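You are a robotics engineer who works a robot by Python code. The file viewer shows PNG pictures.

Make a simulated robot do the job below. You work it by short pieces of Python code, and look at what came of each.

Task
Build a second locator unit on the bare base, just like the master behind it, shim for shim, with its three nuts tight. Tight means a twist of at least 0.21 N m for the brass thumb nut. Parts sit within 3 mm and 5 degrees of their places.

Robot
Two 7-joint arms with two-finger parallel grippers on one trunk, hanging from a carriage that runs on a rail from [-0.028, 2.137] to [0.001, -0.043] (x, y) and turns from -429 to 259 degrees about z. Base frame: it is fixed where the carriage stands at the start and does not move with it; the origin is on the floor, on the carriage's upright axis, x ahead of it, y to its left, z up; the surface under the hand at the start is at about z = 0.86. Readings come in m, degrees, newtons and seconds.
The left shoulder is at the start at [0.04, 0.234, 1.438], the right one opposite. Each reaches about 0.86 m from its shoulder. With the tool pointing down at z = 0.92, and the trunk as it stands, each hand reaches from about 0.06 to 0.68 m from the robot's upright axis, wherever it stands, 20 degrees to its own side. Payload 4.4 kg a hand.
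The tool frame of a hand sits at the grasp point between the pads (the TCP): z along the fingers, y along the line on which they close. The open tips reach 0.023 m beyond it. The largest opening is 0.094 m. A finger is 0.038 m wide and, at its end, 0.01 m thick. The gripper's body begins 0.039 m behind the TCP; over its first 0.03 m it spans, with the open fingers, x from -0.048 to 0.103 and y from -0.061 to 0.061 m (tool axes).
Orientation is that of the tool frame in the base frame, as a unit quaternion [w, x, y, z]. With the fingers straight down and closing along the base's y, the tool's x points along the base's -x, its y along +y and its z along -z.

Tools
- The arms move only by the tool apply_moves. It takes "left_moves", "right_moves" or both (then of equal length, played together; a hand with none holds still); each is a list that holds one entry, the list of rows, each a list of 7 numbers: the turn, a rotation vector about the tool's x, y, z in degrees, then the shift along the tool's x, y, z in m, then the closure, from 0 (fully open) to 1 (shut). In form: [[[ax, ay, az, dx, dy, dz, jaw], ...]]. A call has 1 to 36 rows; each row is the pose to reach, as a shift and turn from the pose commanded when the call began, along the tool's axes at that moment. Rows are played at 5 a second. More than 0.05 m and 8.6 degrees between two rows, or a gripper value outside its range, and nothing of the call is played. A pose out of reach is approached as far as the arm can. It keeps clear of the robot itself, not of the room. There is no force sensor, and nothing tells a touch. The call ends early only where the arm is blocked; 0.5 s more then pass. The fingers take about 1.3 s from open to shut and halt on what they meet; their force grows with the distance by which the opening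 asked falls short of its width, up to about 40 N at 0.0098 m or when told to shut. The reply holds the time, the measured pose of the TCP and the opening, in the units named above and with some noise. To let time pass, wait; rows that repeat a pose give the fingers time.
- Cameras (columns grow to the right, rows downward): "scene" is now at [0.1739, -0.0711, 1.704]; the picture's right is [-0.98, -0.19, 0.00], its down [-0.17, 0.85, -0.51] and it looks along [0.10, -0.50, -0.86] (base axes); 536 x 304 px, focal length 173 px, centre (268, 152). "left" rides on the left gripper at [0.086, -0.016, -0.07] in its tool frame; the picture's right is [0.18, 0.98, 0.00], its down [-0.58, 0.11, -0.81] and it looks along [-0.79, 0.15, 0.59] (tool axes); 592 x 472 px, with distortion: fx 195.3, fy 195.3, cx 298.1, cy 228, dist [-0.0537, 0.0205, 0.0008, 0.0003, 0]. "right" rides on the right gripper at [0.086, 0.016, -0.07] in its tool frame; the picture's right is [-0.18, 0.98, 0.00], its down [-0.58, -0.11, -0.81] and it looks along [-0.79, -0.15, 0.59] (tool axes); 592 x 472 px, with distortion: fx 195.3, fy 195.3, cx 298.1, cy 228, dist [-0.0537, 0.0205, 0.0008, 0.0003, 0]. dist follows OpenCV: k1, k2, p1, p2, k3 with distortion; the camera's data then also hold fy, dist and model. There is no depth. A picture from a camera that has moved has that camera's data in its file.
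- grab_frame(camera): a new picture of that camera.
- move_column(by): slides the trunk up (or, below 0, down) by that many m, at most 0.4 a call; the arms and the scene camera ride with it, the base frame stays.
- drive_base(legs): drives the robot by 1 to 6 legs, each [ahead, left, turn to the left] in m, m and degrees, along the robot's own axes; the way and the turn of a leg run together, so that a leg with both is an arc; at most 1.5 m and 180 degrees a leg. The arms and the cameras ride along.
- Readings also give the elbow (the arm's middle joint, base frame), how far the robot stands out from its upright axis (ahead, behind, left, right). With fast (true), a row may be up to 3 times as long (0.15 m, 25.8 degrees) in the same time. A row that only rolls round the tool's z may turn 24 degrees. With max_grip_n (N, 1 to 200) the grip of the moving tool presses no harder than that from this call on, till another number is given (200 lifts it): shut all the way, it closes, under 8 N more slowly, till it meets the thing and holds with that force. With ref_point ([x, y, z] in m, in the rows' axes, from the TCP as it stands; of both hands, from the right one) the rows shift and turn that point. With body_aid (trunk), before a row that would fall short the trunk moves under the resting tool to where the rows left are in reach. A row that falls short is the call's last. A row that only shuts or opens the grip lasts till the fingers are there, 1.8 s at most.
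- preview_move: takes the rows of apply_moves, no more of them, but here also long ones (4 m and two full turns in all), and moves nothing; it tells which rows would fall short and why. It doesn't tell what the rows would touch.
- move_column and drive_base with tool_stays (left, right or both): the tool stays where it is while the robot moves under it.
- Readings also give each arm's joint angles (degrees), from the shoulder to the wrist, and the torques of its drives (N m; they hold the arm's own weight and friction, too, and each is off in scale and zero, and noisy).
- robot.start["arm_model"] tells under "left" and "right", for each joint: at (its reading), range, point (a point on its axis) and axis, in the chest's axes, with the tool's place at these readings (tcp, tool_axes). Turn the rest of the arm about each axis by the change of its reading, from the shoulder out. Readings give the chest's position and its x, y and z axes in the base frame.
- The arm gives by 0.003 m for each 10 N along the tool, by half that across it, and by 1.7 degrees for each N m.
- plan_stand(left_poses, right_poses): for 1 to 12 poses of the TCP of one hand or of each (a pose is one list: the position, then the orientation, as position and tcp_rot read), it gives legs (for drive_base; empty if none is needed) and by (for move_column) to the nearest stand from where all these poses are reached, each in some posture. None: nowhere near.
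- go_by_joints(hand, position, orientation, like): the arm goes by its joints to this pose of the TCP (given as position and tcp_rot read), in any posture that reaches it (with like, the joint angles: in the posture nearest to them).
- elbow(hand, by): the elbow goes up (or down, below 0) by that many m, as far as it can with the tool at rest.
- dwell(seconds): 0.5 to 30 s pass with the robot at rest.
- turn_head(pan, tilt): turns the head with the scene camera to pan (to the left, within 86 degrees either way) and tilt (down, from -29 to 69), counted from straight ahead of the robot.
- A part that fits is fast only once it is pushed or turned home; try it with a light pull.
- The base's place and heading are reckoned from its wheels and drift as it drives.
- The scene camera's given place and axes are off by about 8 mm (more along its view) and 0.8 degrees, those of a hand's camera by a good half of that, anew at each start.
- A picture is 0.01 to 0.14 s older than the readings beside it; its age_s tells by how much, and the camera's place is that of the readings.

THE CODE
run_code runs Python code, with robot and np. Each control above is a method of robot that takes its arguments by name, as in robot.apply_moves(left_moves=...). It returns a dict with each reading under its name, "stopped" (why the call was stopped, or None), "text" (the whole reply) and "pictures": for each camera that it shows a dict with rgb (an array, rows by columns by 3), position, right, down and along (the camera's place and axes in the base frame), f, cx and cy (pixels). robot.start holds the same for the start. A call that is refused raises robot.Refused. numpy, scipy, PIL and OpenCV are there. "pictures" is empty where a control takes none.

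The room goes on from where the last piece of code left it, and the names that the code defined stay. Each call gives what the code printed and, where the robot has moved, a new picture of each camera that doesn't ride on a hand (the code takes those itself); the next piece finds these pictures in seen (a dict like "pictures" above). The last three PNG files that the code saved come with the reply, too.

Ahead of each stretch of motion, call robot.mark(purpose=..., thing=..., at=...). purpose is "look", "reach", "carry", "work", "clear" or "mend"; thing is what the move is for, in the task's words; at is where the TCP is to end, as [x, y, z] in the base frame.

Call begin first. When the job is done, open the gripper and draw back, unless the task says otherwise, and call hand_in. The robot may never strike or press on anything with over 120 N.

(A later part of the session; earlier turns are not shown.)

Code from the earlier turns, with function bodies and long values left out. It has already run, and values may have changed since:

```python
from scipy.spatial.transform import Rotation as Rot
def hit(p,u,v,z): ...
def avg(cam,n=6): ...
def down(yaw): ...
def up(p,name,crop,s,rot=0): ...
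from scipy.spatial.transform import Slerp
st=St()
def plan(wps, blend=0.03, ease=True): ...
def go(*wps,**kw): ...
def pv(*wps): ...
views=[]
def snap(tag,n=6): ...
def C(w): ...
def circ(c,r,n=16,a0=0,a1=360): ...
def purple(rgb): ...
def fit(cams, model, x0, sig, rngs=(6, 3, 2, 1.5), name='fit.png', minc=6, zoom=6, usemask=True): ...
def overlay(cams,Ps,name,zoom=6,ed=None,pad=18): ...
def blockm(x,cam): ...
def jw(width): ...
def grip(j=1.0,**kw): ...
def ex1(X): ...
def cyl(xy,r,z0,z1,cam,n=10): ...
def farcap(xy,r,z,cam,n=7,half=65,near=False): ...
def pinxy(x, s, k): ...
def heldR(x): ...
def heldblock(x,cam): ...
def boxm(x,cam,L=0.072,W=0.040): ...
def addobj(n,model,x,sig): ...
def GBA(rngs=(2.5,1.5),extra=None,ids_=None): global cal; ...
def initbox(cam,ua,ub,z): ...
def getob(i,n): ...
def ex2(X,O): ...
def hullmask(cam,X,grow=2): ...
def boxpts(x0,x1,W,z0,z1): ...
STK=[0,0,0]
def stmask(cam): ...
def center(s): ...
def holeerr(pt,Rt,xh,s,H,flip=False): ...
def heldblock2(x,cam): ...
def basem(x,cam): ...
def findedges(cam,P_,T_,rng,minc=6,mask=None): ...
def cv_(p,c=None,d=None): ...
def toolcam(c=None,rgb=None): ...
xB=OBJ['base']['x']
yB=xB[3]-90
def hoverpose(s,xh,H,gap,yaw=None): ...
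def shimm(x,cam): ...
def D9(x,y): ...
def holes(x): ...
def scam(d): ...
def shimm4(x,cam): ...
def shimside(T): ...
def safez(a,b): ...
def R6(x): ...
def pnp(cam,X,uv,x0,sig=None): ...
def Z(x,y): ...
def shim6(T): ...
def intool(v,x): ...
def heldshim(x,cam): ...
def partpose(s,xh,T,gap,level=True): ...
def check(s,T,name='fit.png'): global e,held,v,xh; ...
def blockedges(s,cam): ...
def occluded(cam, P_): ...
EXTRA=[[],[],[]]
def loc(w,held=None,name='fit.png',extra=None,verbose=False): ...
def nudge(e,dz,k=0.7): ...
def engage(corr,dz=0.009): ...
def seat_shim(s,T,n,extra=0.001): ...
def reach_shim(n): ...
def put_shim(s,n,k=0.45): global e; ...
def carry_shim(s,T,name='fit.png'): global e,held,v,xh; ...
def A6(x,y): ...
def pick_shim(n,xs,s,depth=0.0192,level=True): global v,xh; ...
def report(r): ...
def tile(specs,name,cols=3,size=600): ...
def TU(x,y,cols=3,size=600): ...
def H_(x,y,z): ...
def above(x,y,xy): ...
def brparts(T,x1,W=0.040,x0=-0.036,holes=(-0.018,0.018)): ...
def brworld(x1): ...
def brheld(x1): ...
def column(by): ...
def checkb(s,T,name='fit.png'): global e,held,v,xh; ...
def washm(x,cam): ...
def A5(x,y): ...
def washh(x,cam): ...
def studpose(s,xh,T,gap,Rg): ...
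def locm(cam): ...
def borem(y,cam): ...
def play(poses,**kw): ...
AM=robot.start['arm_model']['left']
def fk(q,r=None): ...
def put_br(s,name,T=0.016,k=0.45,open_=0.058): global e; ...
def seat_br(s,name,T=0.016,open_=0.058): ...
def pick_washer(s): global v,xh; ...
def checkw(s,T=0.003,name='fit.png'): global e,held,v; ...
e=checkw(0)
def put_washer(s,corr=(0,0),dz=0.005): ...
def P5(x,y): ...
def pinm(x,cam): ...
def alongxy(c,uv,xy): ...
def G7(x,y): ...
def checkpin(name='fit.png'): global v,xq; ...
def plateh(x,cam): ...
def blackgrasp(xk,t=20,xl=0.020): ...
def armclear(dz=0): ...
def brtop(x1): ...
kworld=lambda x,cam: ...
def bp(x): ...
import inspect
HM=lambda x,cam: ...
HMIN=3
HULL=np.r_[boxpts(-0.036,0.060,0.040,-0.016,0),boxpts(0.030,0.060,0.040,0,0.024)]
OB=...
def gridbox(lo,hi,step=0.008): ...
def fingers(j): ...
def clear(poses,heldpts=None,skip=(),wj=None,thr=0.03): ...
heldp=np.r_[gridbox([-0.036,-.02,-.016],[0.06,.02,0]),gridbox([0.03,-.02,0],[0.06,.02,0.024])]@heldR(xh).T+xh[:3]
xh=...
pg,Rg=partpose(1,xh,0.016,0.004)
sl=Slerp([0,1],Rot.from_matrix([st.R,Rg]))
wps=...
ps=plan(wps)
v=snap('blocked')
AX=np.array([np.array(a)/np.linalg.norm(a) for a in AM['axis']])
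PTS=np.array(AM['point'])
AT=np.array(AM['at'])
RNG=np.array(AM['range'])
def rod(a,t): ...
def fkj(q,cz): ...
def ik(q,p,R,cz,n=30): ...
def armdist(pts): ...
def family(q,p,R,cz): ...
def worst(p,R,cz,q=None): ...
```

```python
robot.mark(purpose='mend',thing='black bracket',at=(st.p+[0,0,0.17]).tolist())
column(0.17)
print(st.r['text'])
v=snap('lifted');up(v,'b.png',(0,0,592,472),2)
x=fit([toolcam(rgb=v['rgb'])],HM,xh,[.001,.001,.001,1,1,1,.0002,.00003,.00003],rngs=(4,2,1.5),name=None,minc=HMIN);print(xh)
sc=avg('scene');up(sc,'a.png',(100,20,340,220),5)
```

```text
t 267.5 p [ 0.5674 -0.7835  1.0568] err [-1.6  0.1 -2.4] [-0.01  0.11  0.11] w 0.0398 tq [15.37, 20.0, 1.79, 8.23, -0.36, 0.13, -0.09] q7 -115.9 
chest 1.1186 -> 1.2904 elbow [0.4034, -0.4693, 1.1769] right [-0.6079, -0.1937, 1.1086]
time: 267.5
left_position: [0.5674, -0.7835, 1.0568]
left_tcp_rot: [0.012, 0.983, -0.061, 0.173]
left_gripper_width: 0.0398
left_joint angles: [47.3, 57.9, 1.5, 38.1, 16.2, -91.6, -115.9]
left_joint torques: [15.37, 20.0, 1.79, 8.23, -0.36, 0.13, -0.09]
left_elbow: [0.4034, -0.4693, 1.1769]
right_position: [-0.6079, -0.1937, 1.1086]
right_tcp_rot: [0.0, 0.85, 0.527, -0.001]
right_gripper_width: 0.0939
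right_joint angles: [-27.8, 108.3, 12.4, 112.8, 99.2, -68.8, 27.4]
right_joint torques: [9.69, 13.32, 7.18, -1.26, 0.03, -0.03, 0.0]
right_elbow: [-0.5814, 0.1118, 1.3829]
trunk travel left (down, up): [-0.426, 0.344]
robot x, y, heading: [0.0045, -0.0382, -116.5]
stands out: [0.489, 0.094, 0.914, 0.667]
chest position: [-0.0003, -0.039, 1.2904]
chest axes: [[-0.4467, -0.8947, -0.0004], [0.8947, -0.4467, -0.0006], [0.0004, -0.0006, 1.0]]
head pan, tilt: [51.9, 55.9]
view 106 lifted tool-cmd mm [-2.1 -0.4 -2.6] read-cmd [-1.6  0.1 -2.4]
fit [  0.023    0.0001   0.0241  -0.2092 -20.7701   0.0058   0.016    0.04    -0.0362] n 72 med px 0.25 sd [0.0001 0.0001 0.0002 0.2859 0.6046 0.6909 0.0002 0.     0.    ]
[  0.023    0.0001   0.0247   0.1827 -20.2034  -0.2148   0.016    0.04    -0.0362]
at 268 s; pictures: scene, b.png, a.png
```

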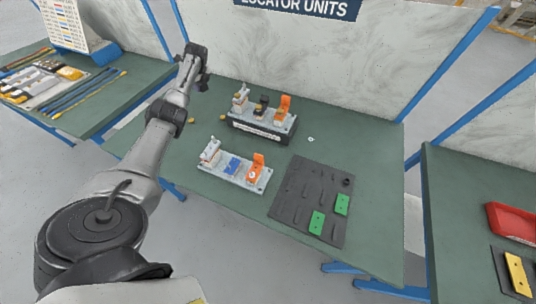

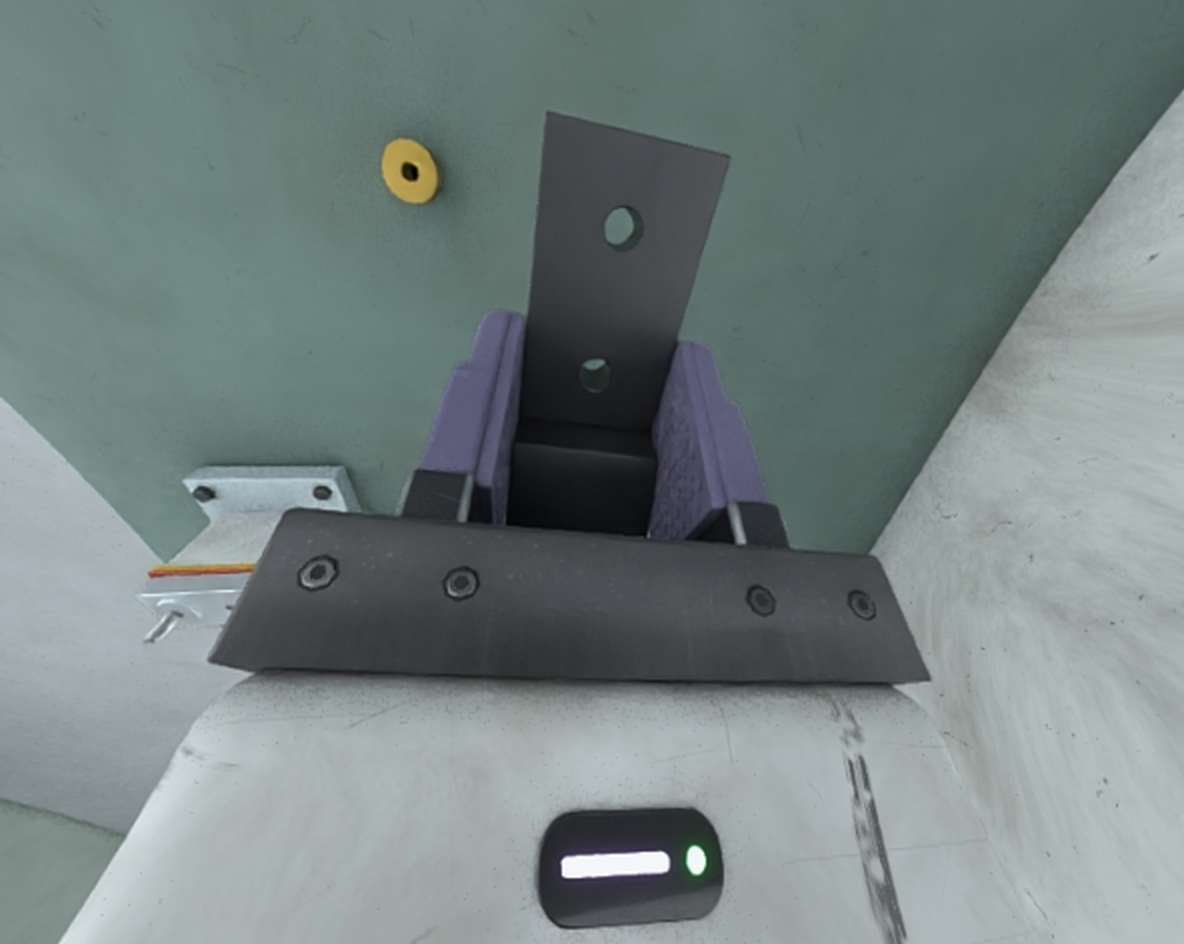

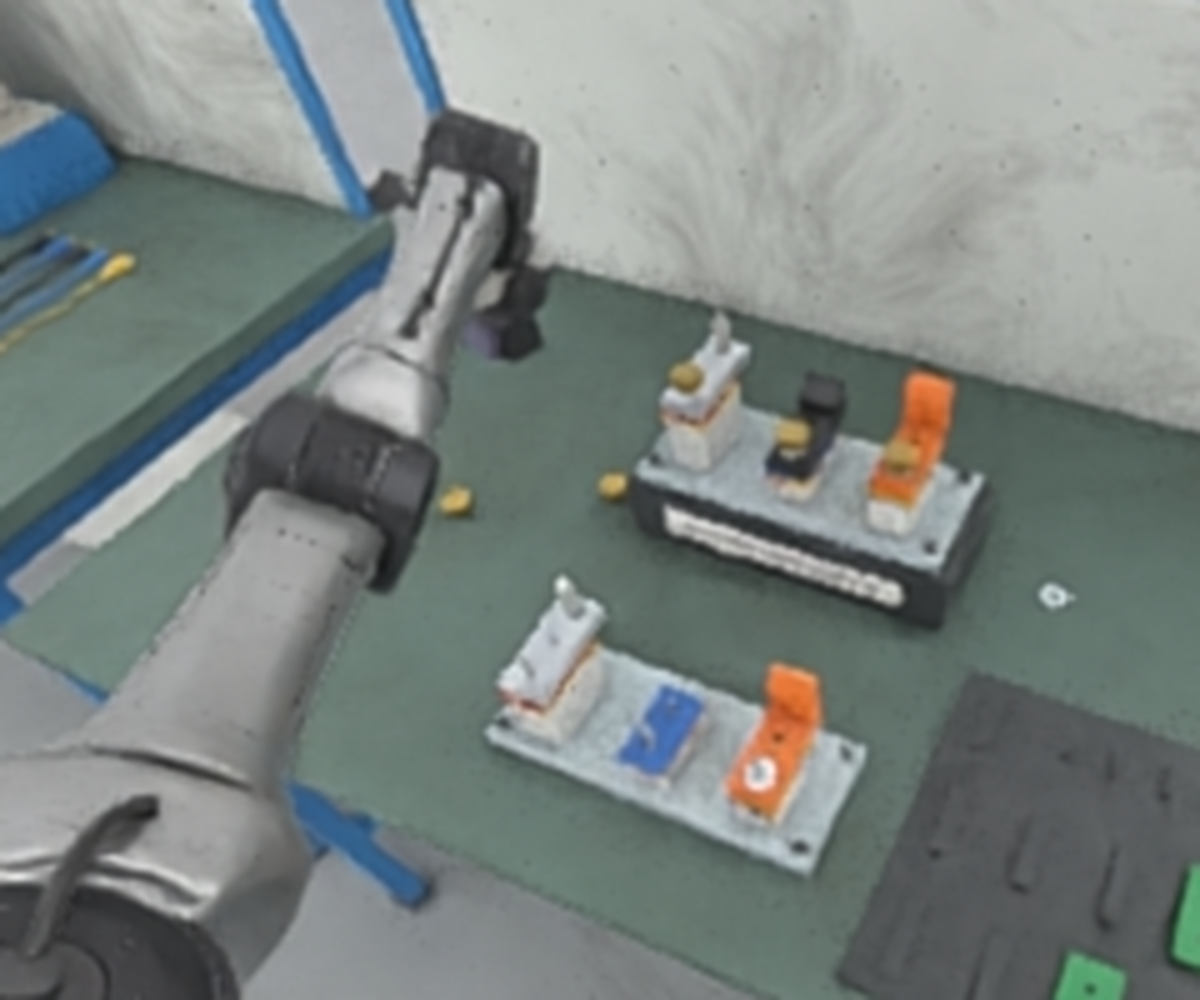

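```python
pg,Rg=partpose(1,xh,0.016,0.004);sl=Slerp([0,1],Rot.from_matrix([st.R,Rg]))
wps=[dict(p=[0.45,-0.66,1.062],R=sl(0.55).as_matrix(),b=0.05),dict(p=[0.28,-0.56,1.062],R=Rg,b=0.03),dict(p=pg+[0,0,0.03],v=0.12,b=0.015),dict(p=pg,v=0.05)]
ps=plan(wps);clear(ps,heldp,wj=0.04)
r=pv(*wps);assert 'every row' in r['text']
robot.mark(purpose='carry',thing='black bracket',at=[float(pg[0]),float(pg[1]),0.942])
go(*wps);print(armdist(fkj(st.r['left_joint angles'],st.r['chest position'][2])[2]),st.r['left_joint angles'])
e=checkb(1,0.016);print(e)
up(v,'a.png',(0,0,592,472),2)
```

```text
20 rows; near: {('held', 'pin0'): (0.0255, 10)}
20 rows: every row is in reach
t 272.6 p [ 0.2572 -0.5516  0.9889] err [-0.8 -0.6  1.4] [ 0.08 -0.09 -0.19] w 0.0398 tq [11.79, 18.95, 6.83, 2.39, 0.65, -0.68, 0.0] q7 51.7 
(0.151, 'pin0') [7.8, 72.1, -18.0, 109.3, 85.6, -100.0, 51.7]
view 107 over st1 tool-cmd mm [-1.3 -1.1  1.2] read-cmd [-0.8 -0.6  1.4]
fit [  0.0227   0.0002   0.0241  -0.4888 -20.8626  -0.7486   0.016    0.04    -0.0362] n 72 med px 0.18 sd [0.0001 0.0001 0.0002 0.2667 0.5728 0.6895 0.0002 0.     0.    ]
Traceback (most recent call last):
  File "code70", line 7, in checkb
    pt,Rt=loc(v,held,name=name);e=holeerr(pt,Rt,xh,s,T);return e
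          ~~~^^^^^^^^^^^^^^^^^^
  File "code50", line 35, in loc
    a,b=blockedges(s,c);P_=np.r_[P_,a];T_=np.r_[T_,b];grp=np.r_[grp,np.full(len(a),s)]
        ~~~~~~~~~~^^^^^
  File "code50", line 12, in blockedges
    return xf(cat(parts),R,o)
              ~~~^^^^^^^
  File "code17", line 49, in cat
    def cat(l): return np.concatenate([x[0] for x in l]),np.concatenate([x[1] for x in l])
                       ~~~~~~~~~~~~~~^^^^^^^^^^^^^^^^^^^
ValueError: need at least one array to concatenate
at 273 s; pictures: scene, b.png
```

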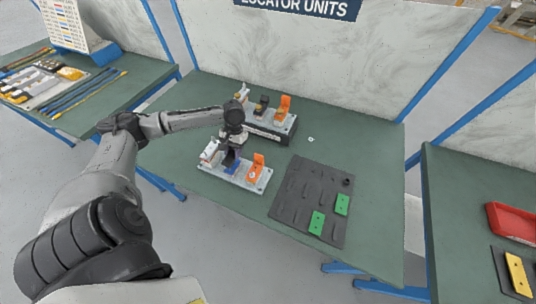

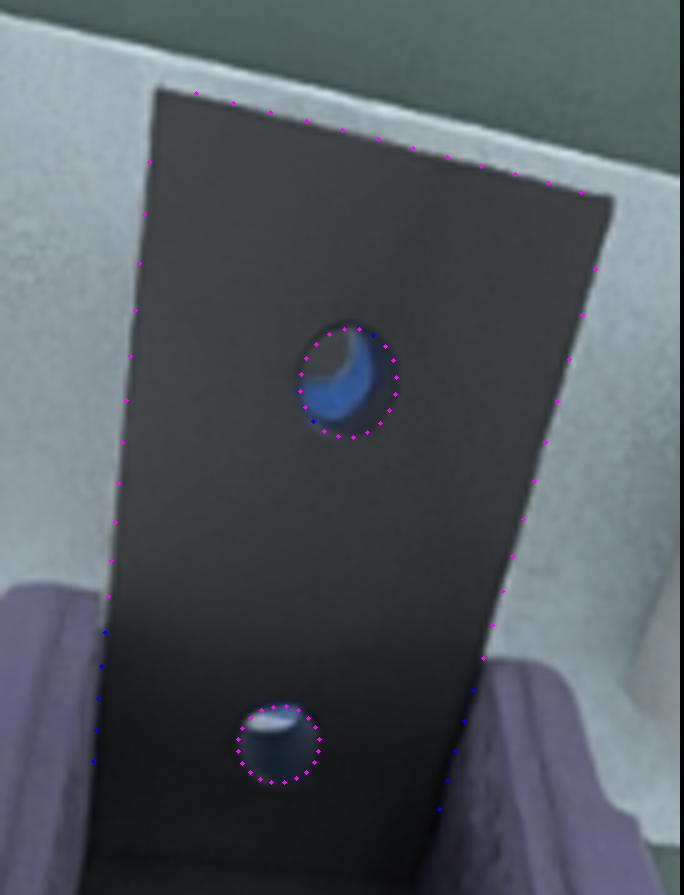

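```python
_be=blockedges
def blockedges(s,c):
    try: return _be(s,c)
    except ValueError: return np.zeros((0,3)),np.zeros((0,3))
xh=fit([toolcam(rgb=views[106]['rgb'])],HM,[0.023,0,0.0243,0,-20.5,0,0.016,0.040,-0.036],[.002,.0005,.001,.5,0.5,.3,.0002,.00003,.0002],rngs=(3,2,1.5),name=None,minc=HMIN)
overlay([toolcam(rgb=v['rgb'])],[HM(xh,None)[0]],'b.png',6)
held=HULL@heldR(xh).T+xh[:3]
pt,Rt=loc(v,held);e=holeerr(pt,Rt,xh,1,0.016);print(e)
up(v,'a.png',(0,0,592,472),2)
```

```text
fit [  0.023    0.0001   0.0241  -0.1706 -20.6738   0.0068   0.016    0.04    -0.0362] n 72 med px 0.23 sd [0.0001 0.0001 0.0002 0.1725 0.4257 0.2856 0.0002 0.     0.0001]
loc n 69 med px 0.15 vis-cmd mm [-1.  -1.9  1.3] rot [ 0.11 -0.07 -0.21] blk [ 0.1  0.3  0.   0.  -0.5 -0. ]
 hole over stud off mm [ 0.46 -2.14] gap to top mm 5.7
 hole over dowel off mm [ 0.06 -2.11] gap to top mm 32.0
[ 0.0003 -0.0021]
at 273 s; pictures: b.png, fit.png, a.png
```

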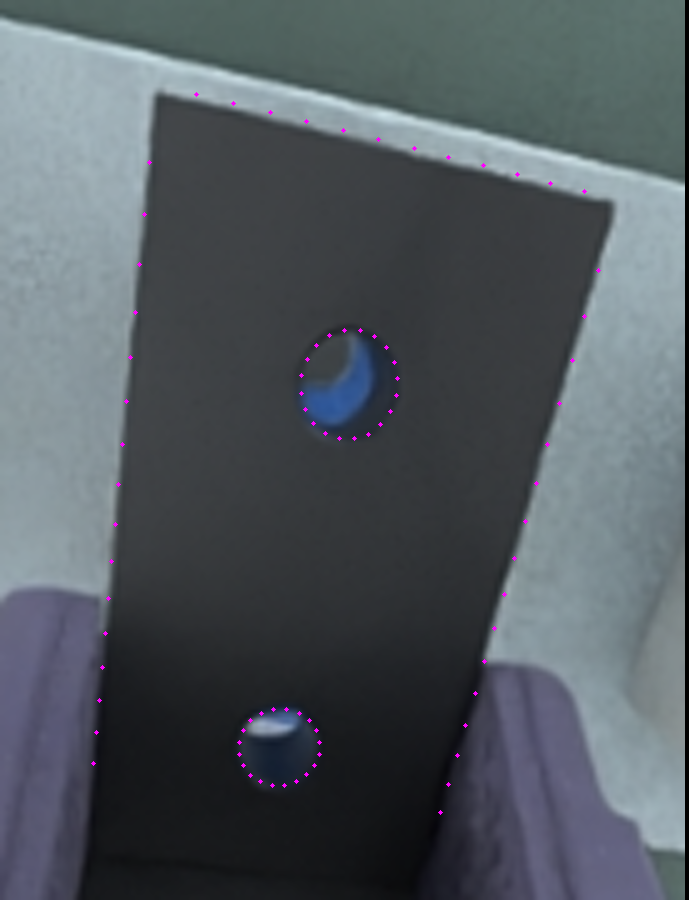

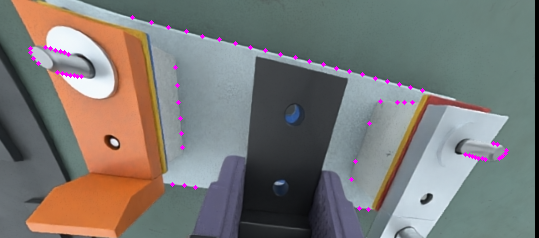

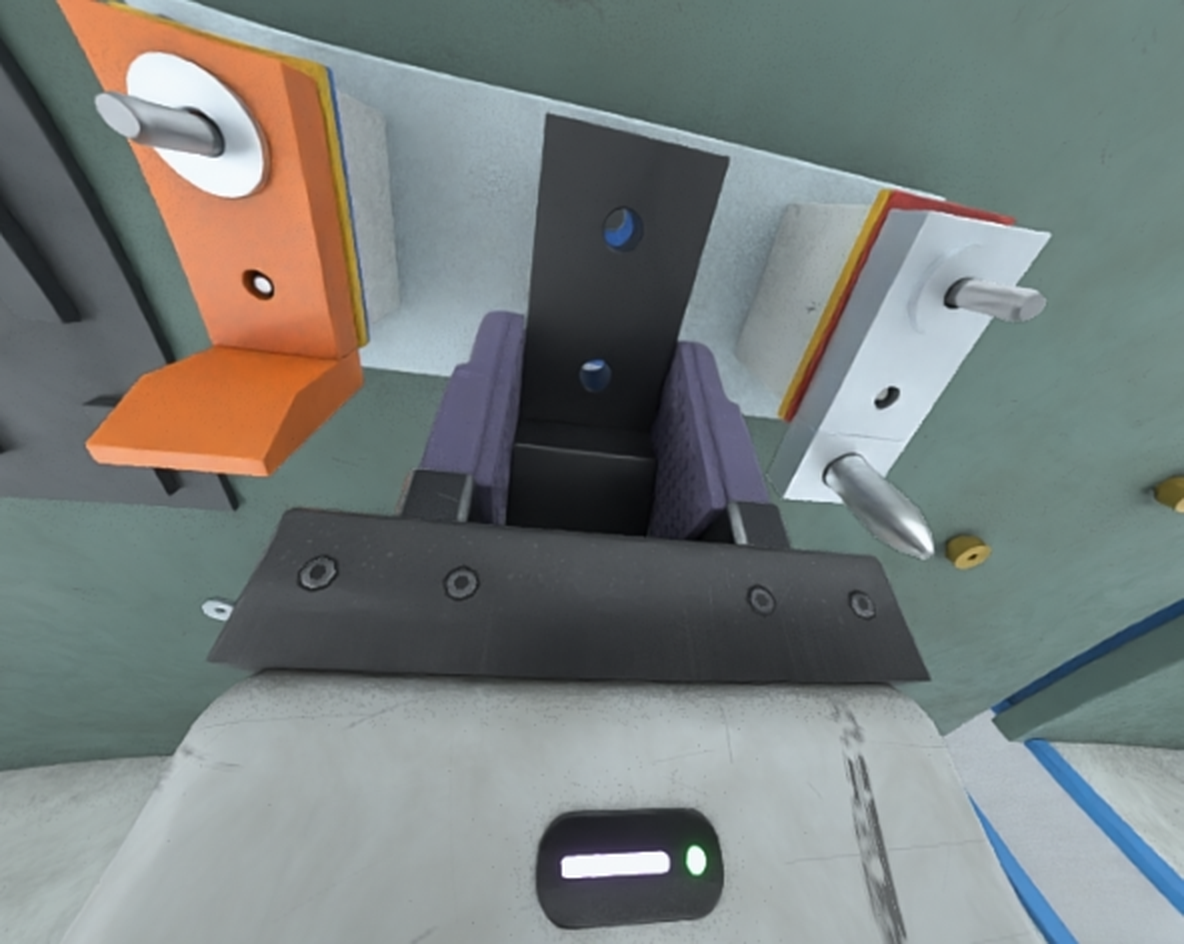

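```python
go(dict(p=st.p+[-0.0002,0.0014,-0.003],v=0.012))
v=snap('over st1')
pt,Rt=loc(v,held,name=None);e=holeerr(pt,Rt,xh,1,0.016);print(e)
c=C(v);overlay([c],[np.r_[circ((*pinxy(xB,1,0),xB[2]+xB[15]),0.0029,24)[0],HM(xh,None)[0][-40:-20]@Rt.T+pt]],'b.png',12,pad=20)
```

```text
t 273.2 p [ 0.2566 -0.5517  0.9869] err [-1.2 -2.1  2.4] [ 0.08 -0.09 -0.19] w 0.0398 tq [11.26, 18.86, 6.8, 1.94, 0.7, -0.54, -0.11] q7 51.6 
view 108 over st1 tool-cmd mm [-1.1 -2.7  1.9] read-cmd [-1.2 -2.1  2.4]
loc n 70 med px 0.12 vis-cmd mm [-1.1 -2.6  1.1] rot [ 0.1  -0.11 -0.21] blk [ 0.1  0.2  0.   0.  -0.5  0.2]
 hole over stud off mm [ 0.22 -1.46] gap to top mm 2.5
 hole over dowel off mm [-0.18 -1.42] gap to top mm 28.9
[ 0.     -0.0014]
at 273 s; pictures: scene, b.png
```

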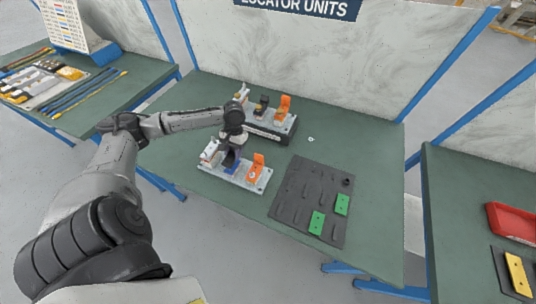

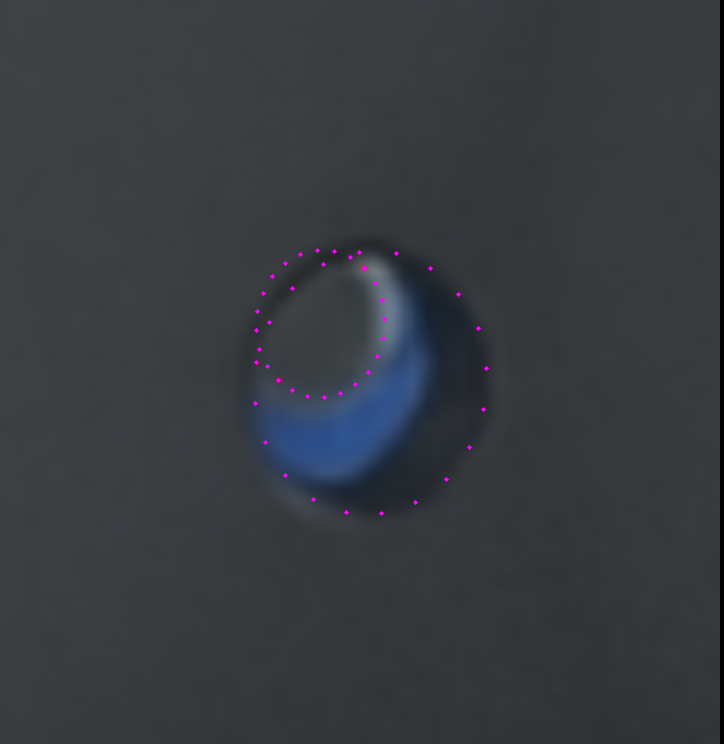

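```python
x0=xh.copy()
engage([-0.0001,0.0011],0.008)
v=snap('on st1')
x=fit([toolcam(rgb=v['rgb'])],HM,xh,[.001,.001,.001,1,1,1,.0002,.00003,.00003],rngs=(4,2,1.5),name='b.png',minc=HMIN)
pt,Rt=loc(v,held,name=None);e=holeerr(pt,Rt,x,1,0.016);print(e)
```

```text
t 274.3 p [ 0.2574 -0.5498  0.9774] err [-0.3 -1.3  0.9] [ 0.08 -0.12 -0.03] w 0.0398 tq [11.16, 18.37, 6.32, 2.4, 0.86, -0.74, -0.11] q7 51.5 
view 109 on st1 tool-cmd mm [-0.2 -1.5  0.9] read-cmd [-0.3 -1.3  0.9]
fit [  0.0228   0.0001   0.0242  -0.1343 -22.0247   0.4032   0.016    0.04    -0.0362] n 72 med px 0.21 sd [0.0001 0.0001 0.0002 0.2775 0.7418 0.6987 0.0002 0.     0.    ]
loc n 84 med px 0.17 vis-cmd mm [-0.8 -1.7  0.7] rot [ 0.05 -0.11 -0.19] blk [-0.   0.4  0.   0.  -0.4  0.3]
 hole over stud off mm [0.46 0.01] gap to top mm -6.5
 hole over dowel off mm [-0.01  0.06] gap to top mm 20.7
[0.0002 0.    ]
at 274 s; pictures: scene, b.png
```

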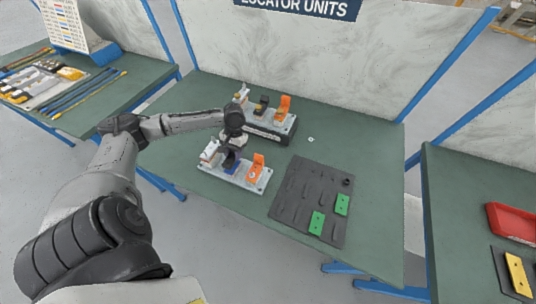

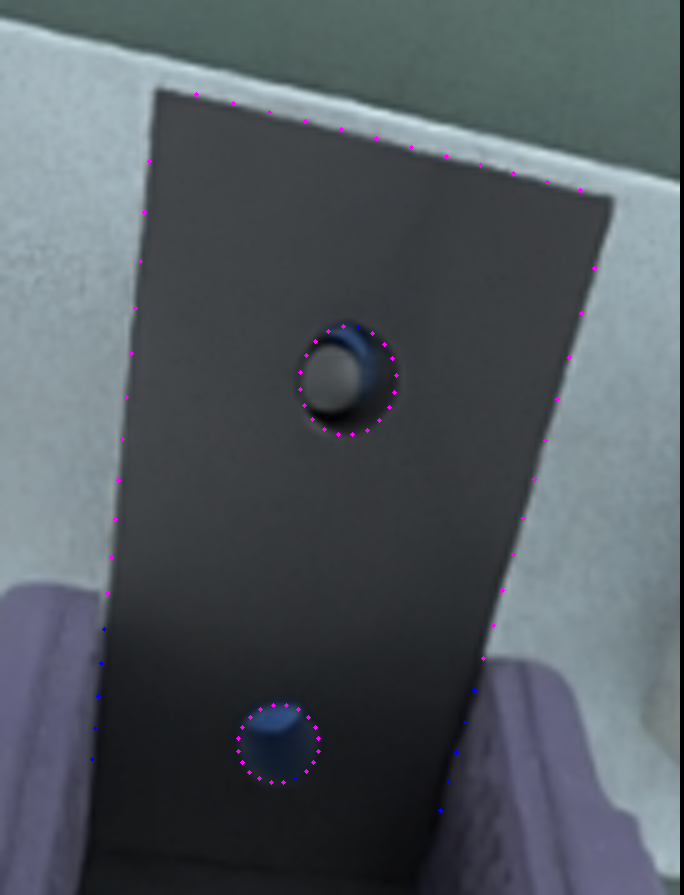

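```python
seat_br(1,'black bracket')
print(STK)
v=snap('black released');up(v,'a.png',(100,0,500,320),3)
```

```text
t 275.8 p [ 0.2573 -0.55    0.9436] err [-0.4 -1.5  1.8] [ 0.08  0.07 -0.16] w 0.0398 tq [10.24, 17.59, 6.04, 1.32, 0.24, -0.3, -0.08] q7 49.4 
view 110 seated tool-cmd mm [-0.7 -1.8  1.7] read-cmd [-0.4 -1.5  1.8]
fit [  0.0244  -0.0005   0.0215  -0.4802 -15.5506  -4.9241   0.016    0.04    -0.0362] n 63 med px 0.21 sd [0.0001 0.0001 0.0002 0.2879 0.7602 1.0305 0.0002 0.     0.    ]
Traceback (most recent call last):
  File "code116", line 1, in <module>
    seat_br(1,'black bracket')
    ~~~~~~~^^^^^^^^^^^^^^^^^^^
  File "code88", line 19, in seat_br
    assert abs(err[2])<0.003 and abs(x[4]-xh[4])<2 and abs(x[2]-xh[2])<0.0015,'check'
           ^^^^^^^^^^^^^^^^^^^^^^^^^^^^^^^^^^^^^^^^^^^^^^^^^^^^^^^^^^^^^^^^^^
AssertionError: check
at 276 s; pictures: scene, c.png
```

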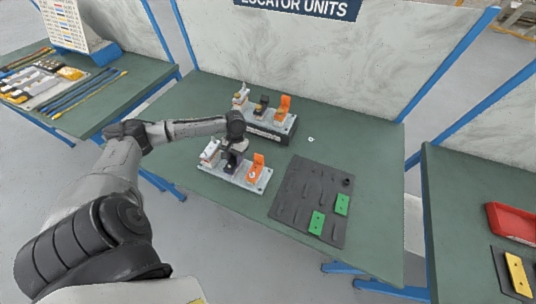

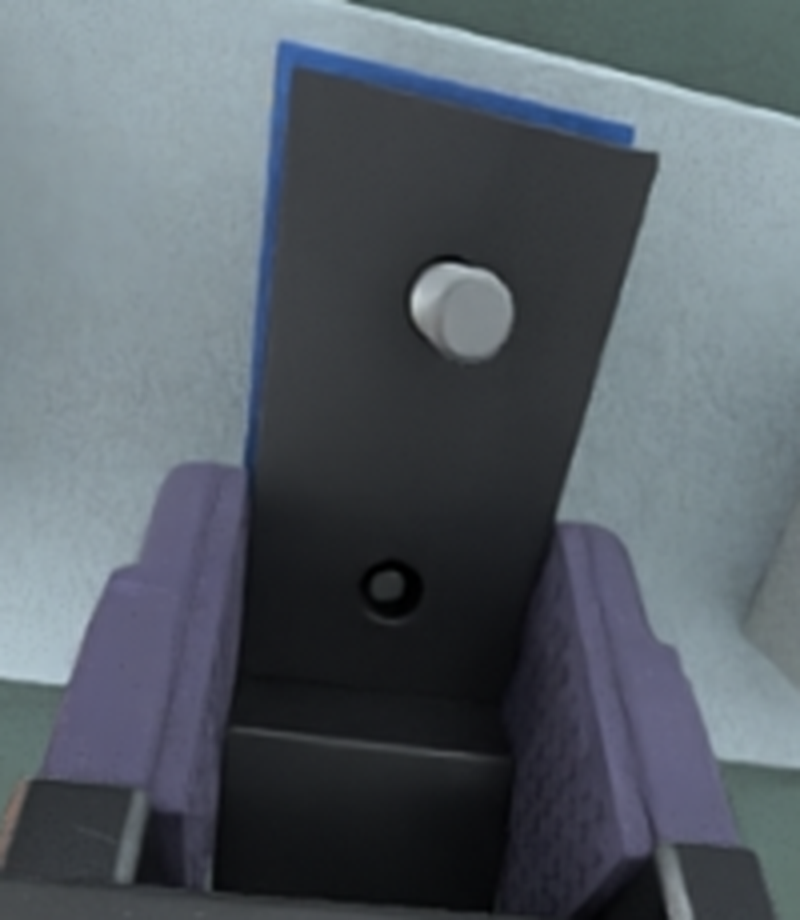

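```python
robot.mark(purpose='clear',thing='black bracket',at=st.p.tolist())
grip(jw(0.056));STK[1]+=0.016
v=snap('black released');up(v,'a.png',(100,0,500,320),3)
OB['s1']=([0.235,-0.585,0.86],[0.279,-0.484,0.931]);OB['stud1']=([0.252,-0.508,0.9],[0.262,-0.498,0.953]);OB['nose1']=([0.235,-0.585,0.86],[0.279,-0.55,0.953])
print(EXTRA)
w1=np.array([-0.0055,-0.8397])
for cz in (1.12,1.15,1.17,1.18):
    print(cz,worst([*w1,0.881],down(-89),cz),worst([*w1,0.90],down(-89),cz))
```

```text
t 276.8 p [ 0.257 -0.551  0.941] err [-0.7 -2.5 -0.8] [ 0.08  0.07 -0.16] w 0.0559 tq [10.13, 17.25, 5.28, 2.12, 0.41, -0.35, -0.07] q7 49.2 
view 111 black released tool-cmd mm [-0.9 -2.4 -0.5] read-cmd [-0.7 -2.5 -0.8]
[[([0.038, -0.021, 0.067], [0.068, 0.021, 0.083]), ([0.042, -0.009, 0.083], [0.059, 0.009, 0.127])], [], [([0.038, -0.021, 0.0639], [0.061, 0.021, 0.1119])]]
1.12 {'n': 53, 'worst': (0.049, 'nose2'), 'best': (0.127, 'm2'), 'q3': (-145, 141)} {'n': 54, 'worst': (0.053, 'nose2'), 'best': (0.128, 'm2'), 'q3': (-145, 146)}
1.15 {'n': 53, 'worst': (0.073, 'nose2'), 'best': (0.123, 'm2'), 'q3': (-145, 144)} {'n': 53, 'worst': (0.073, 'nose2'), 'best': (0.127, 'm2'), 'q3': (-145, 142)}
1.17 {'n': 53, 'worst': (0.096, 'nose2'), 'best': (0.118, 'm2'), 'q3': (-145, 146)} {'n': 53, 'worst': (0.091, 'nose2'), 'best': (0.124, 'm2'), 'q3': (-145, 144)}
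1.18 {'n': 52, 'worst': (0.107, 'm2'), 'best': (0.113, 'm2'), 'q3': (-145, 141)} {'n': 53, 'worst': (0.1, 'm2'), 'best': (0.122, 'm2'), 'q3': (-145, 145)}
at 277 s; pictures: scene, a.png
```

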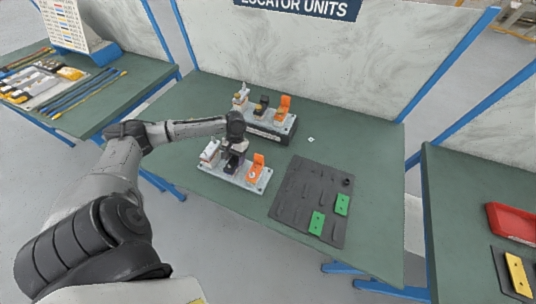

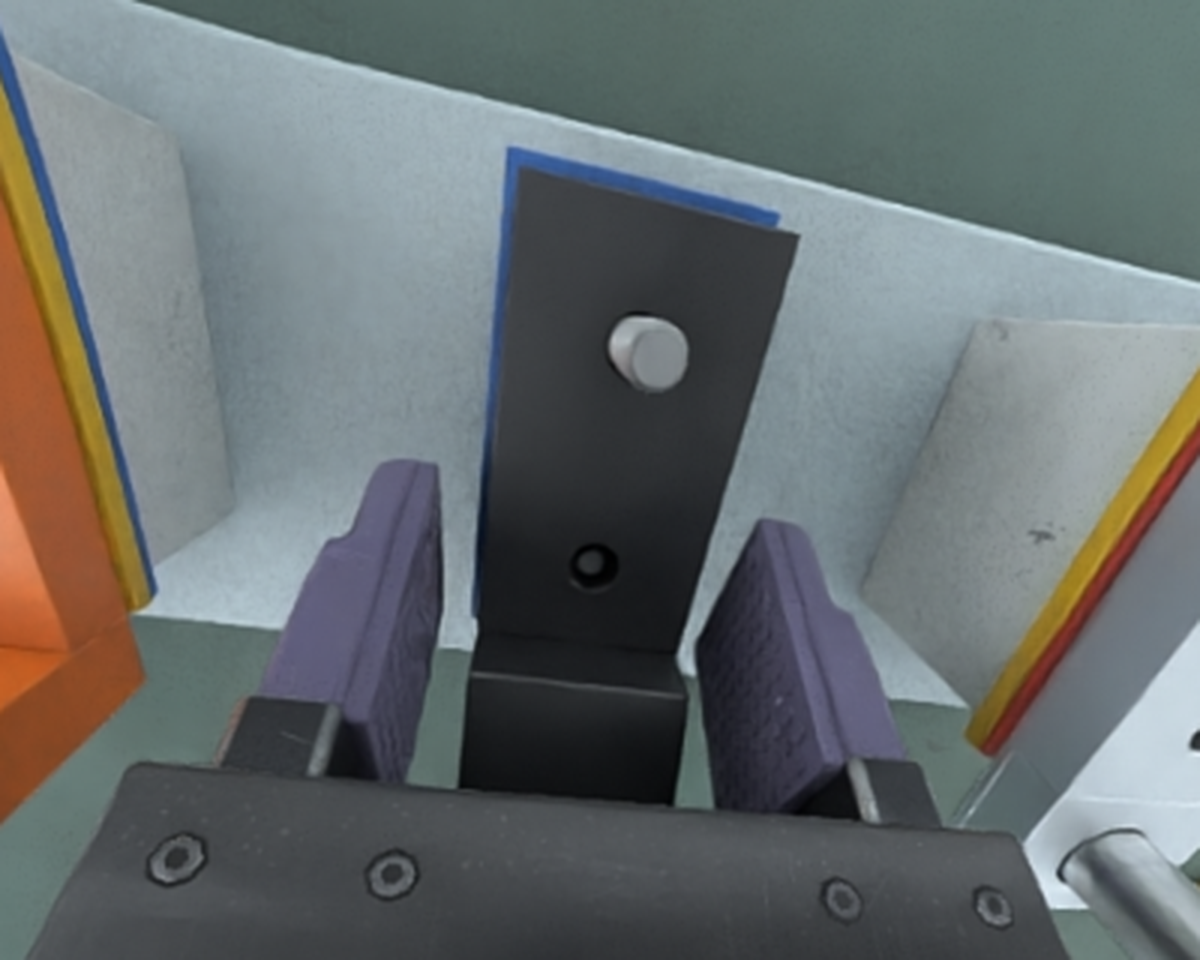

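```python
EXTRA[1]=[([0.030,-0.021,0.05],[0.062,0.021,0.075])]
DZ=0.13
Rw=down(-92)
wps=[dict(p=st.p+[0,0,0.05],v=0.12,b=0.02),dict(p=[0.19,-0.60,1.045],R=Rw,b=0.04),dict(p=[0.04,-0.70,1.045],jaw=jw(0.042),b=0.06),dict(p=[*w1,0.902+DZ],v=0.18)]
ps=plan(wps);clear(ps)
pv(*wps,dict(p=[*w1,0.879+DZ],v=0.03))
for i in range(0,len(ps),3): print(i,ps[i][0].round(3),worst(ps[i][0],ps[i][1],1.29))
print(worst([*w1,0.881],Rw,1.29-DZ))
```

```text
15 rows; near: {('body', 's0'): (0.0212, 0), ('body', 'nose2'): (0.0228, 0), ('body', 'nose1'): (0.0213, 0), ('fing', 'nose2'): (0.0156, 4), ('fing', 's1'): (0.0051, 0), ('fing', 'stud1'): (0.0269, 1), ('fing', 'nose1'): (0.0051, 0)}
19 rows: every row is in reach
0 [ 0.258 -0.549  0.948] {'n': 39, 'worst': (0.101, 'nose2'), 'best': (0.137, 'pin0'), 'q3': (-144, 129)}
3 [ 0.234 -0.566  1.01 ] {'n': 37, 'worst': (0.147, 'stud0'), 'best': (0.189, 'nose2'), 'q3': (-142, 122)}
6 [ 0.146 -0.63   1.045] {'n': 29, 'worst': (0.118, 'stud0'), 'best': (0.202, 'm2'), 'q3': (-143, 140)}
9 [ 0.045 -0.709  1.043] {'n': 30, 'worst': (0.133, 'nose2'), 'best': (0.177, 'm2'), 'q3': (-143, 144)}
12 [ 0.005 -0.807  1.035] {'n': 55, 'worst': (0.146, 'nose2'), 'best': (0.184, 'm2'), 'q3': (-143, 143)}
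{'n': 53, 'worst': (0.083, 'nose2'), 'best': (0.121, 'm2'), 'q3': (-146, 144)}
at 277 s; pictures: scene
```

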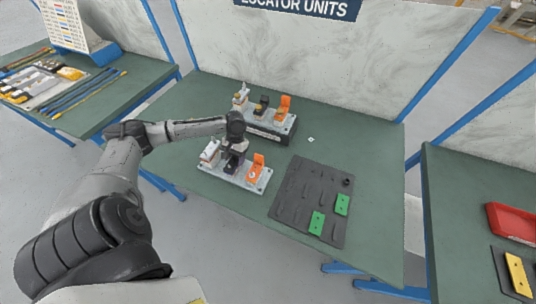

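```python
wps=[dict(p=st.p+[0,0,0.075],v=0.14,b=0.025),dict(p=[0.19,-0.60,1.05],R=Rw,b=0.04),dict(p=[0.04,-0.70,1.05],jaw=jw(0.042),b=0.06),dict(p=[*w1,0.902+DZ],v=0.18)]
ps=plan(wps);clear(ps)
robot.mark(purpose='reach',thing='washer',at=[*w1.tolist(),0.881])
go(*wps);print(st.r['left_joint angles'],armdist(fkj(st.r['left_joint angles'],1.29-DZ)[2]))
v=snap('above w1');up(v,'a.png',(0,0,592,472),2)
xw=fit([C(v)],washm,[*w1,0.8612,0.0131,0.0044],[.004,.004,.0005,.00003,.0005],rngs=(6,3,2,1.5),name='b.png',zoom=10)
```

```text
16 rows; near: {('body', 's0'): (0.0215, 0), ('body', 'nose2'): (0.0228, 0), ('body', 'nose1'): (0.0219, 0), ('fing', 'nose2'): (0.0206, 4), ('fing', 's1'): (0.0051, 0), ('fing', 'stud1'): (0.0269, 1), ('fing', 'nose1'): (0.0051, 0)}
t 280.9 p [-0.0073 -0.8398  1.0333] err [-1.8 -0.1  1.3] [ 0.16 -0.16 -0.11] w 0.0414 tq [22.23, 1.71, 1.98, 3.42, 0.16, -0.08, -0.09] q7 26.5 
[74.6, 19.4, -52.3, 26.4, 54.7, -90.5, 26.5] (0.094, 'nose2')
view 112 above w1 tool-cmd mm [-1.5 -0.2  1.1] read-cmd [-1.8 -0.1  1.3]
fit [-0.0044 -0.8406  0.8611  0.0131  0.0043] n 42 med px 0.13 sd [0.0001 0.0002 0.0005 0.     0.0001]
at 281 s; pictures: scene, a.png, b.png
```

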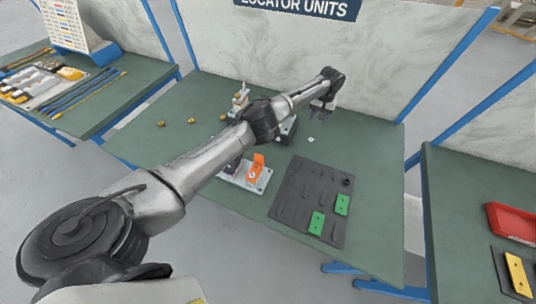

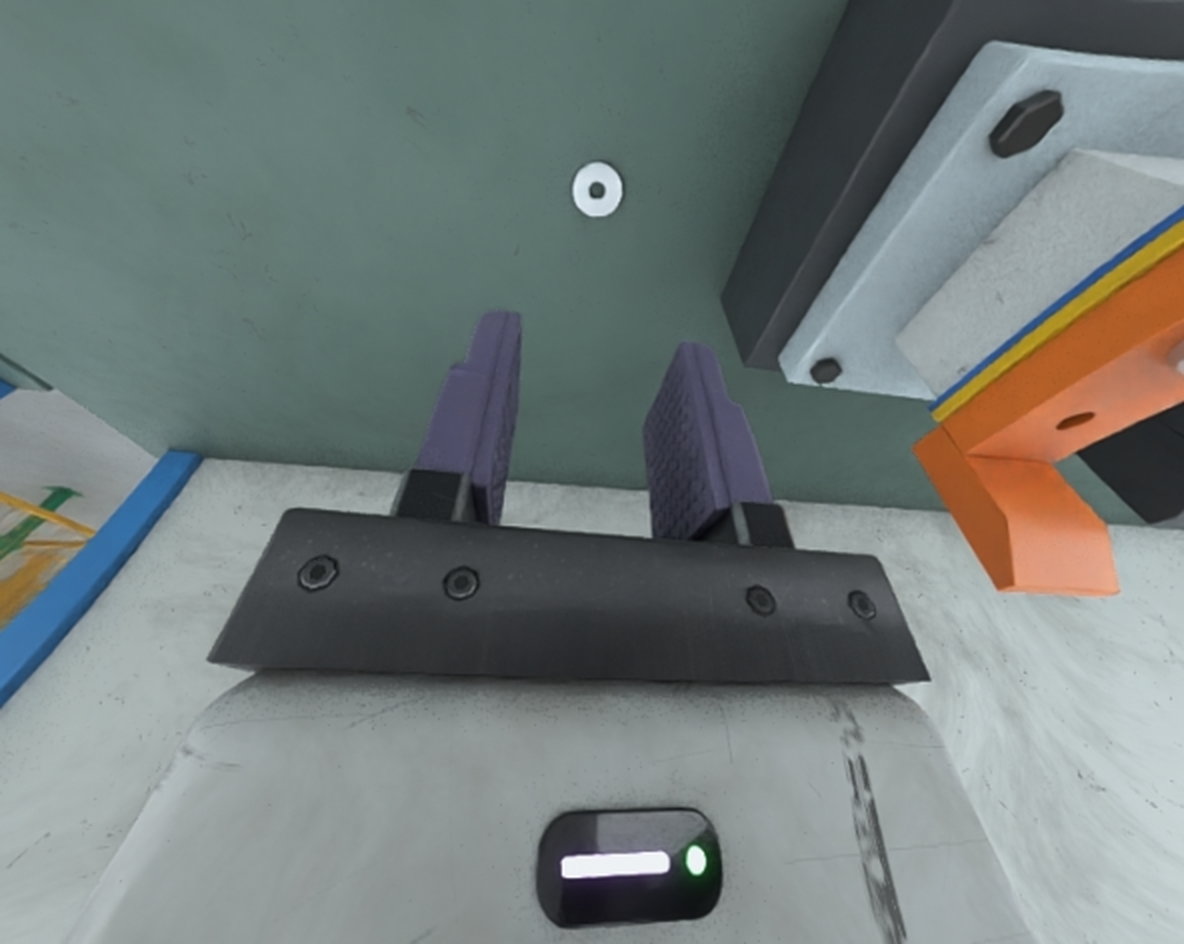

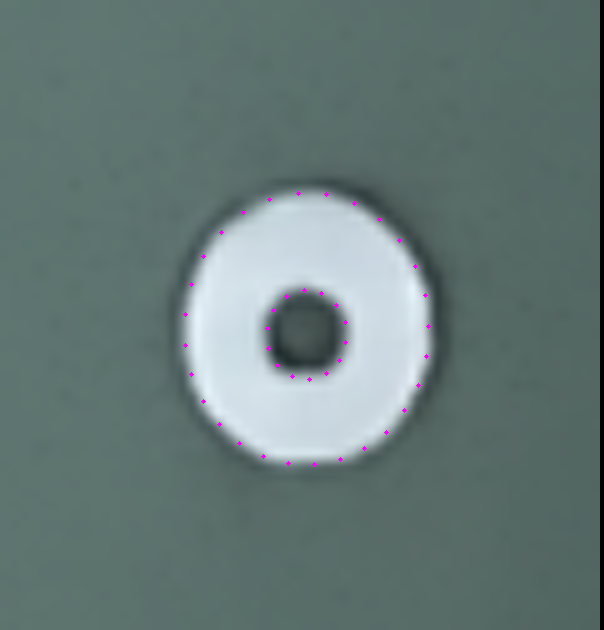

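```python
c=C(v);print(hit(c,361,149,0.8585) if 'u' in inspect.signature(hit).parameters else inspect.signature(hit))
```

```text
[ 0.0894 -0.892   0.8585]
at 281 s; pictures: none, as the robot has not moved
```

```python
column(-DZ)
v=snap('hover w1');up(v,'a.png',(100,0,500,320),3)
xw=fit([C(v)],washm,[*xw[:2],0.8612,0.0131,0.0044],[.004,.004,.002,.00003,.0005],rngs=(10,6,3,2,1.5),name='b.png')
print(xw[:3]-v['wp'],armdist(fkj(st.r['left_joint angles'],st.r['chest position'][2])[2]))
```

```text
t 283.0 p [-0.0078 -0.8398  0.9036] err [-2.3 -0.1  1.6] [ 0.08 -0.08 -0.11] w 0.0414 tq [21.83, 1.58, 1.98, 2.97, 0.16, -0.03, -0.1] q7 27.0 
chest 1.2896 -> 1.1585 elbow [0.1268, -0.5423, 1.081] right [-0.6085, -0.1936, 0.9802]
view 113 hover w1 tool-cmd mm [-2.9 -0.8  2. ] read-cmd [-2.3 -0.1  1.6]
fit [-0.0056 -0.8418  0.8613  0.0131  0.0043] n 42 med px 0.13 sd [0.0001 0.0004 0.0006 0.     0.0001]
[ 0.0028 -0.0013 -0.0427] (0.092, 'nose2')
at 283 s; pictures: scene, a.png, b.png
```

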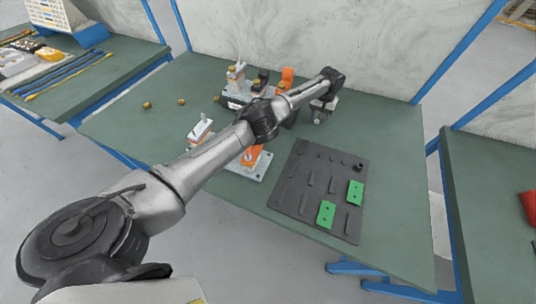

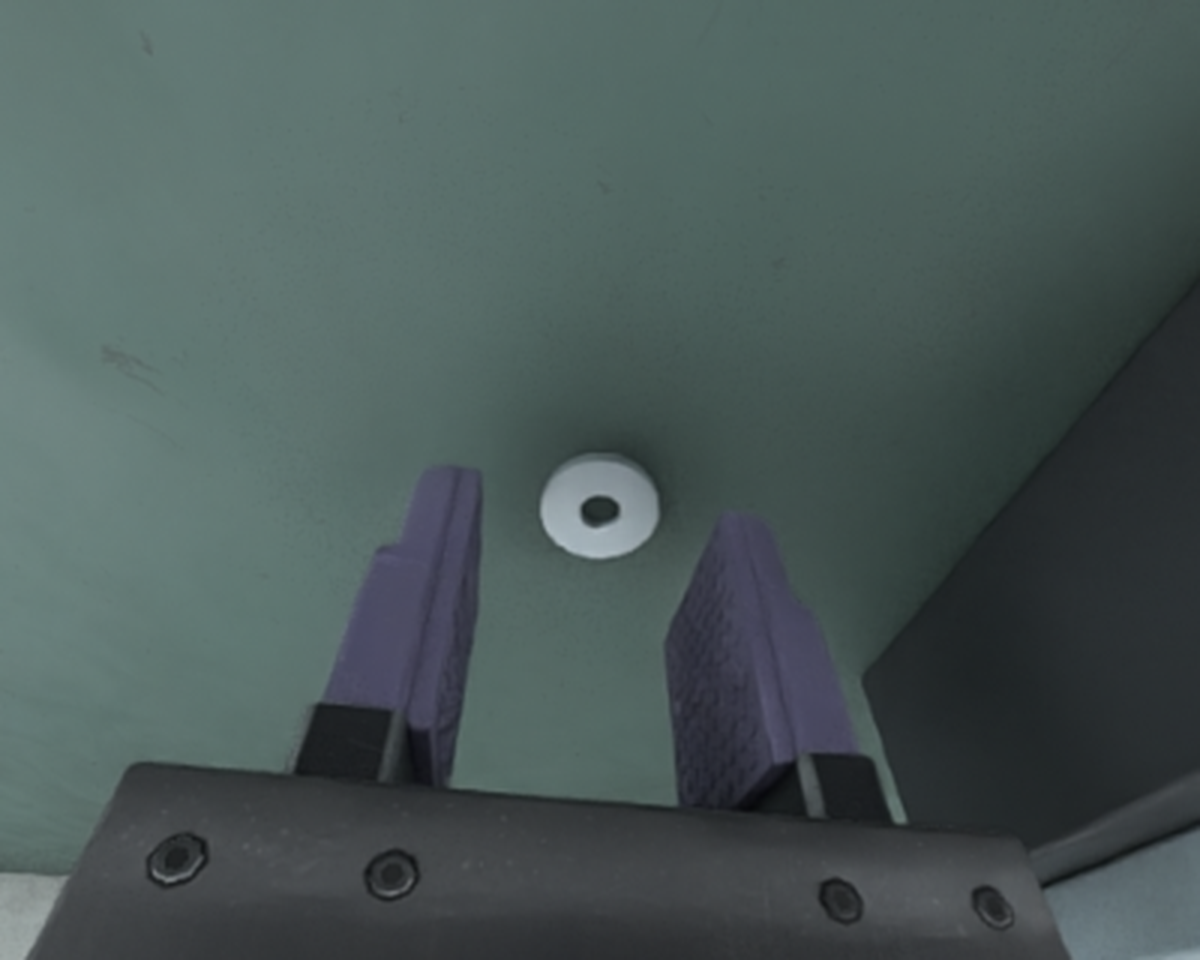

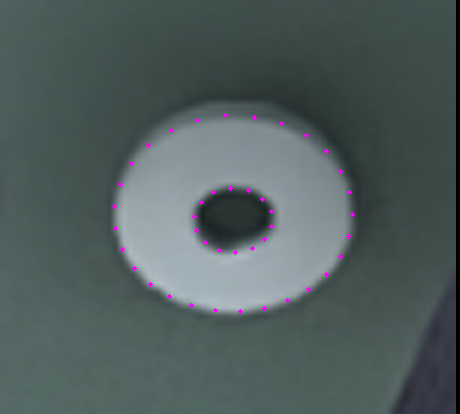

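```python
pick_washer(1)
```

```text
t 284.4 p [-0.0057 -0.8405  0.8841] err [-1.9 -0.   4.8] [-0.08  0.08 -0.11] w 0.0414 tq [20.36, 2.5, 1.53, 2.93, 0.16, 0.03, -0.08] q7 25.0 
view 114 at washer tool-cmd mm [-2.5 -0.9  4.3] read-cmd [-1.9 -0.   4.8]
fit [-0.0049 -0.8428  0.8615  0.0131  0.0045] n 42 med px 0.14 sd [0.0001 0.0004 0.0004 0.     0.0001]
in tool [-0.0014  0.0015  0.0221]
t 285.1 p [-0.0059 -0.8414  0.8833] err [-2.1 -0.9  4. ] [-0.08  0.08 -0.11] w 0.0232 tq [19.5, 0.45, 1.22, 2.12, 0.3, -0.19, -0.1] q7 24.6 
view 115 grip washer tool-cmd mm [-1.6 -1.8  3.1] read-cmd [-2.1 -0.9  4. ]
fit [ 0.0019 -0.0002  0.0206 -0.9934 -0.978   0.0128  0.0043] n 31 med px 0.11 sd [0.0001 0.0001 0.0001 1.0557 0.9757 0.0001 0.0001]
at 285 s; pictures: scene, c.png
```

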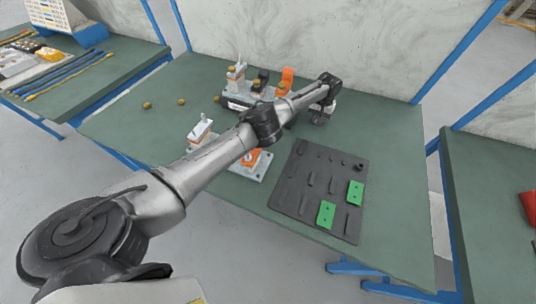

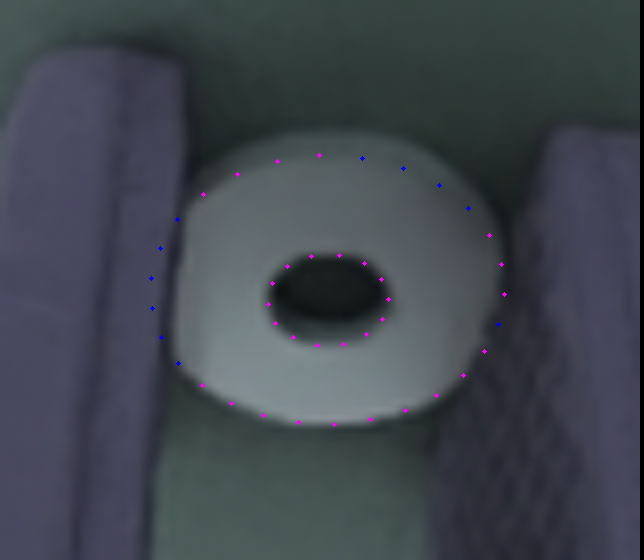

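```python
column(0.135)
v=snap('washer lifted')
xh=fit([toolcam(rgb=v['rgb'])],washh,xh,[.003,.001,.00005,1.5,1.5,.0003,.001],rngs=(4,2,1.5),name='c.png',zoom=8)
assert 0.021<st.r['left_gripper_width']<0.027 and abs(xh[3])<4 and abs(xh[4])<4
Rg=down(yB);pg=studpose(1,xh,0.003,0.004,Rg)+[0,0.001,0];print(pg)
wps=[dict(p=[0.035,-0.70,1.04],b=0.06),dict(p=[0.20,-0.53,1.045],R=Rg,b=0.04),dict(p=pg+[0,0,0.025],v=0.12,b=0.012),dict(p=pg,v=0.05)]
ps=plan(wps);clear(ps,wj=0.024);r=pv(*wps);assert 'every row' in r['text']
go(*wps)
e=checkw(1);up(v,'a.png',(100,0,500,320),3)
```

```text
t 287.3 p [-0.0055 -0.8391  1.0141] err [-1.7  1.4 -0.2] [-0.08  0.08 -0.11] w 0.0232 tq [22.5, 2.36, 1.81, 3.74, 0.19, -0.18, -0.03] q7 25.0 
chest 1.1584 -> 1.2937 elbow [0.1182, -0.5378, 1.2144] right [-0.6072, -0.192, 1.114]
view 116 washer lifted tool-cmd mm [-1.5  0.9 -0.2] read-cmd [-1.7  1.4 -0.2]
fit [ 0.0018 -0.0002  0.0206 -2.0457 -1.2177  0.0126  0.0044] n 31 med px 0.13 sd [0.0001 0.0001 0.0001 1.0434 0.8855 0.0001 0.0001]
[ 0.2579 -0.5038  0.9799]
17 rows; near: {('fing', 's1'): (0.0253, 16), ('fing', 'stud1'): (0.0069, 16), ('fing', 'nose1'): (0.0271, 16)}
17 rows: every row is in reach
t 291.7 p [ 0.2552 -0.5022  0.9835] err [-2.7  1.6  3.6] [-0.    0.16  0.25] w 0.0232 tq [8.78, 16.44, 4.72, 1.07, 0.23, -0.18, -0.04] q7 69.5 
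view 117 washer over st1 tool-cmd mm [-2.8  0.8  3.5] read-cmd [-2.7  1.6  3.6]
loc n 117 med px 0.14 vis-cmd mm [-3.1  1.   1.9] rot [0.02 0.22 0.08] blk [ 0.4  0.2 -0.5 -0.6 -0.4 -0.1]
 off mm [-2.2   1.98] gap 5.9
at 292 s; pictures: scene, c.png, b.png, a.png
```

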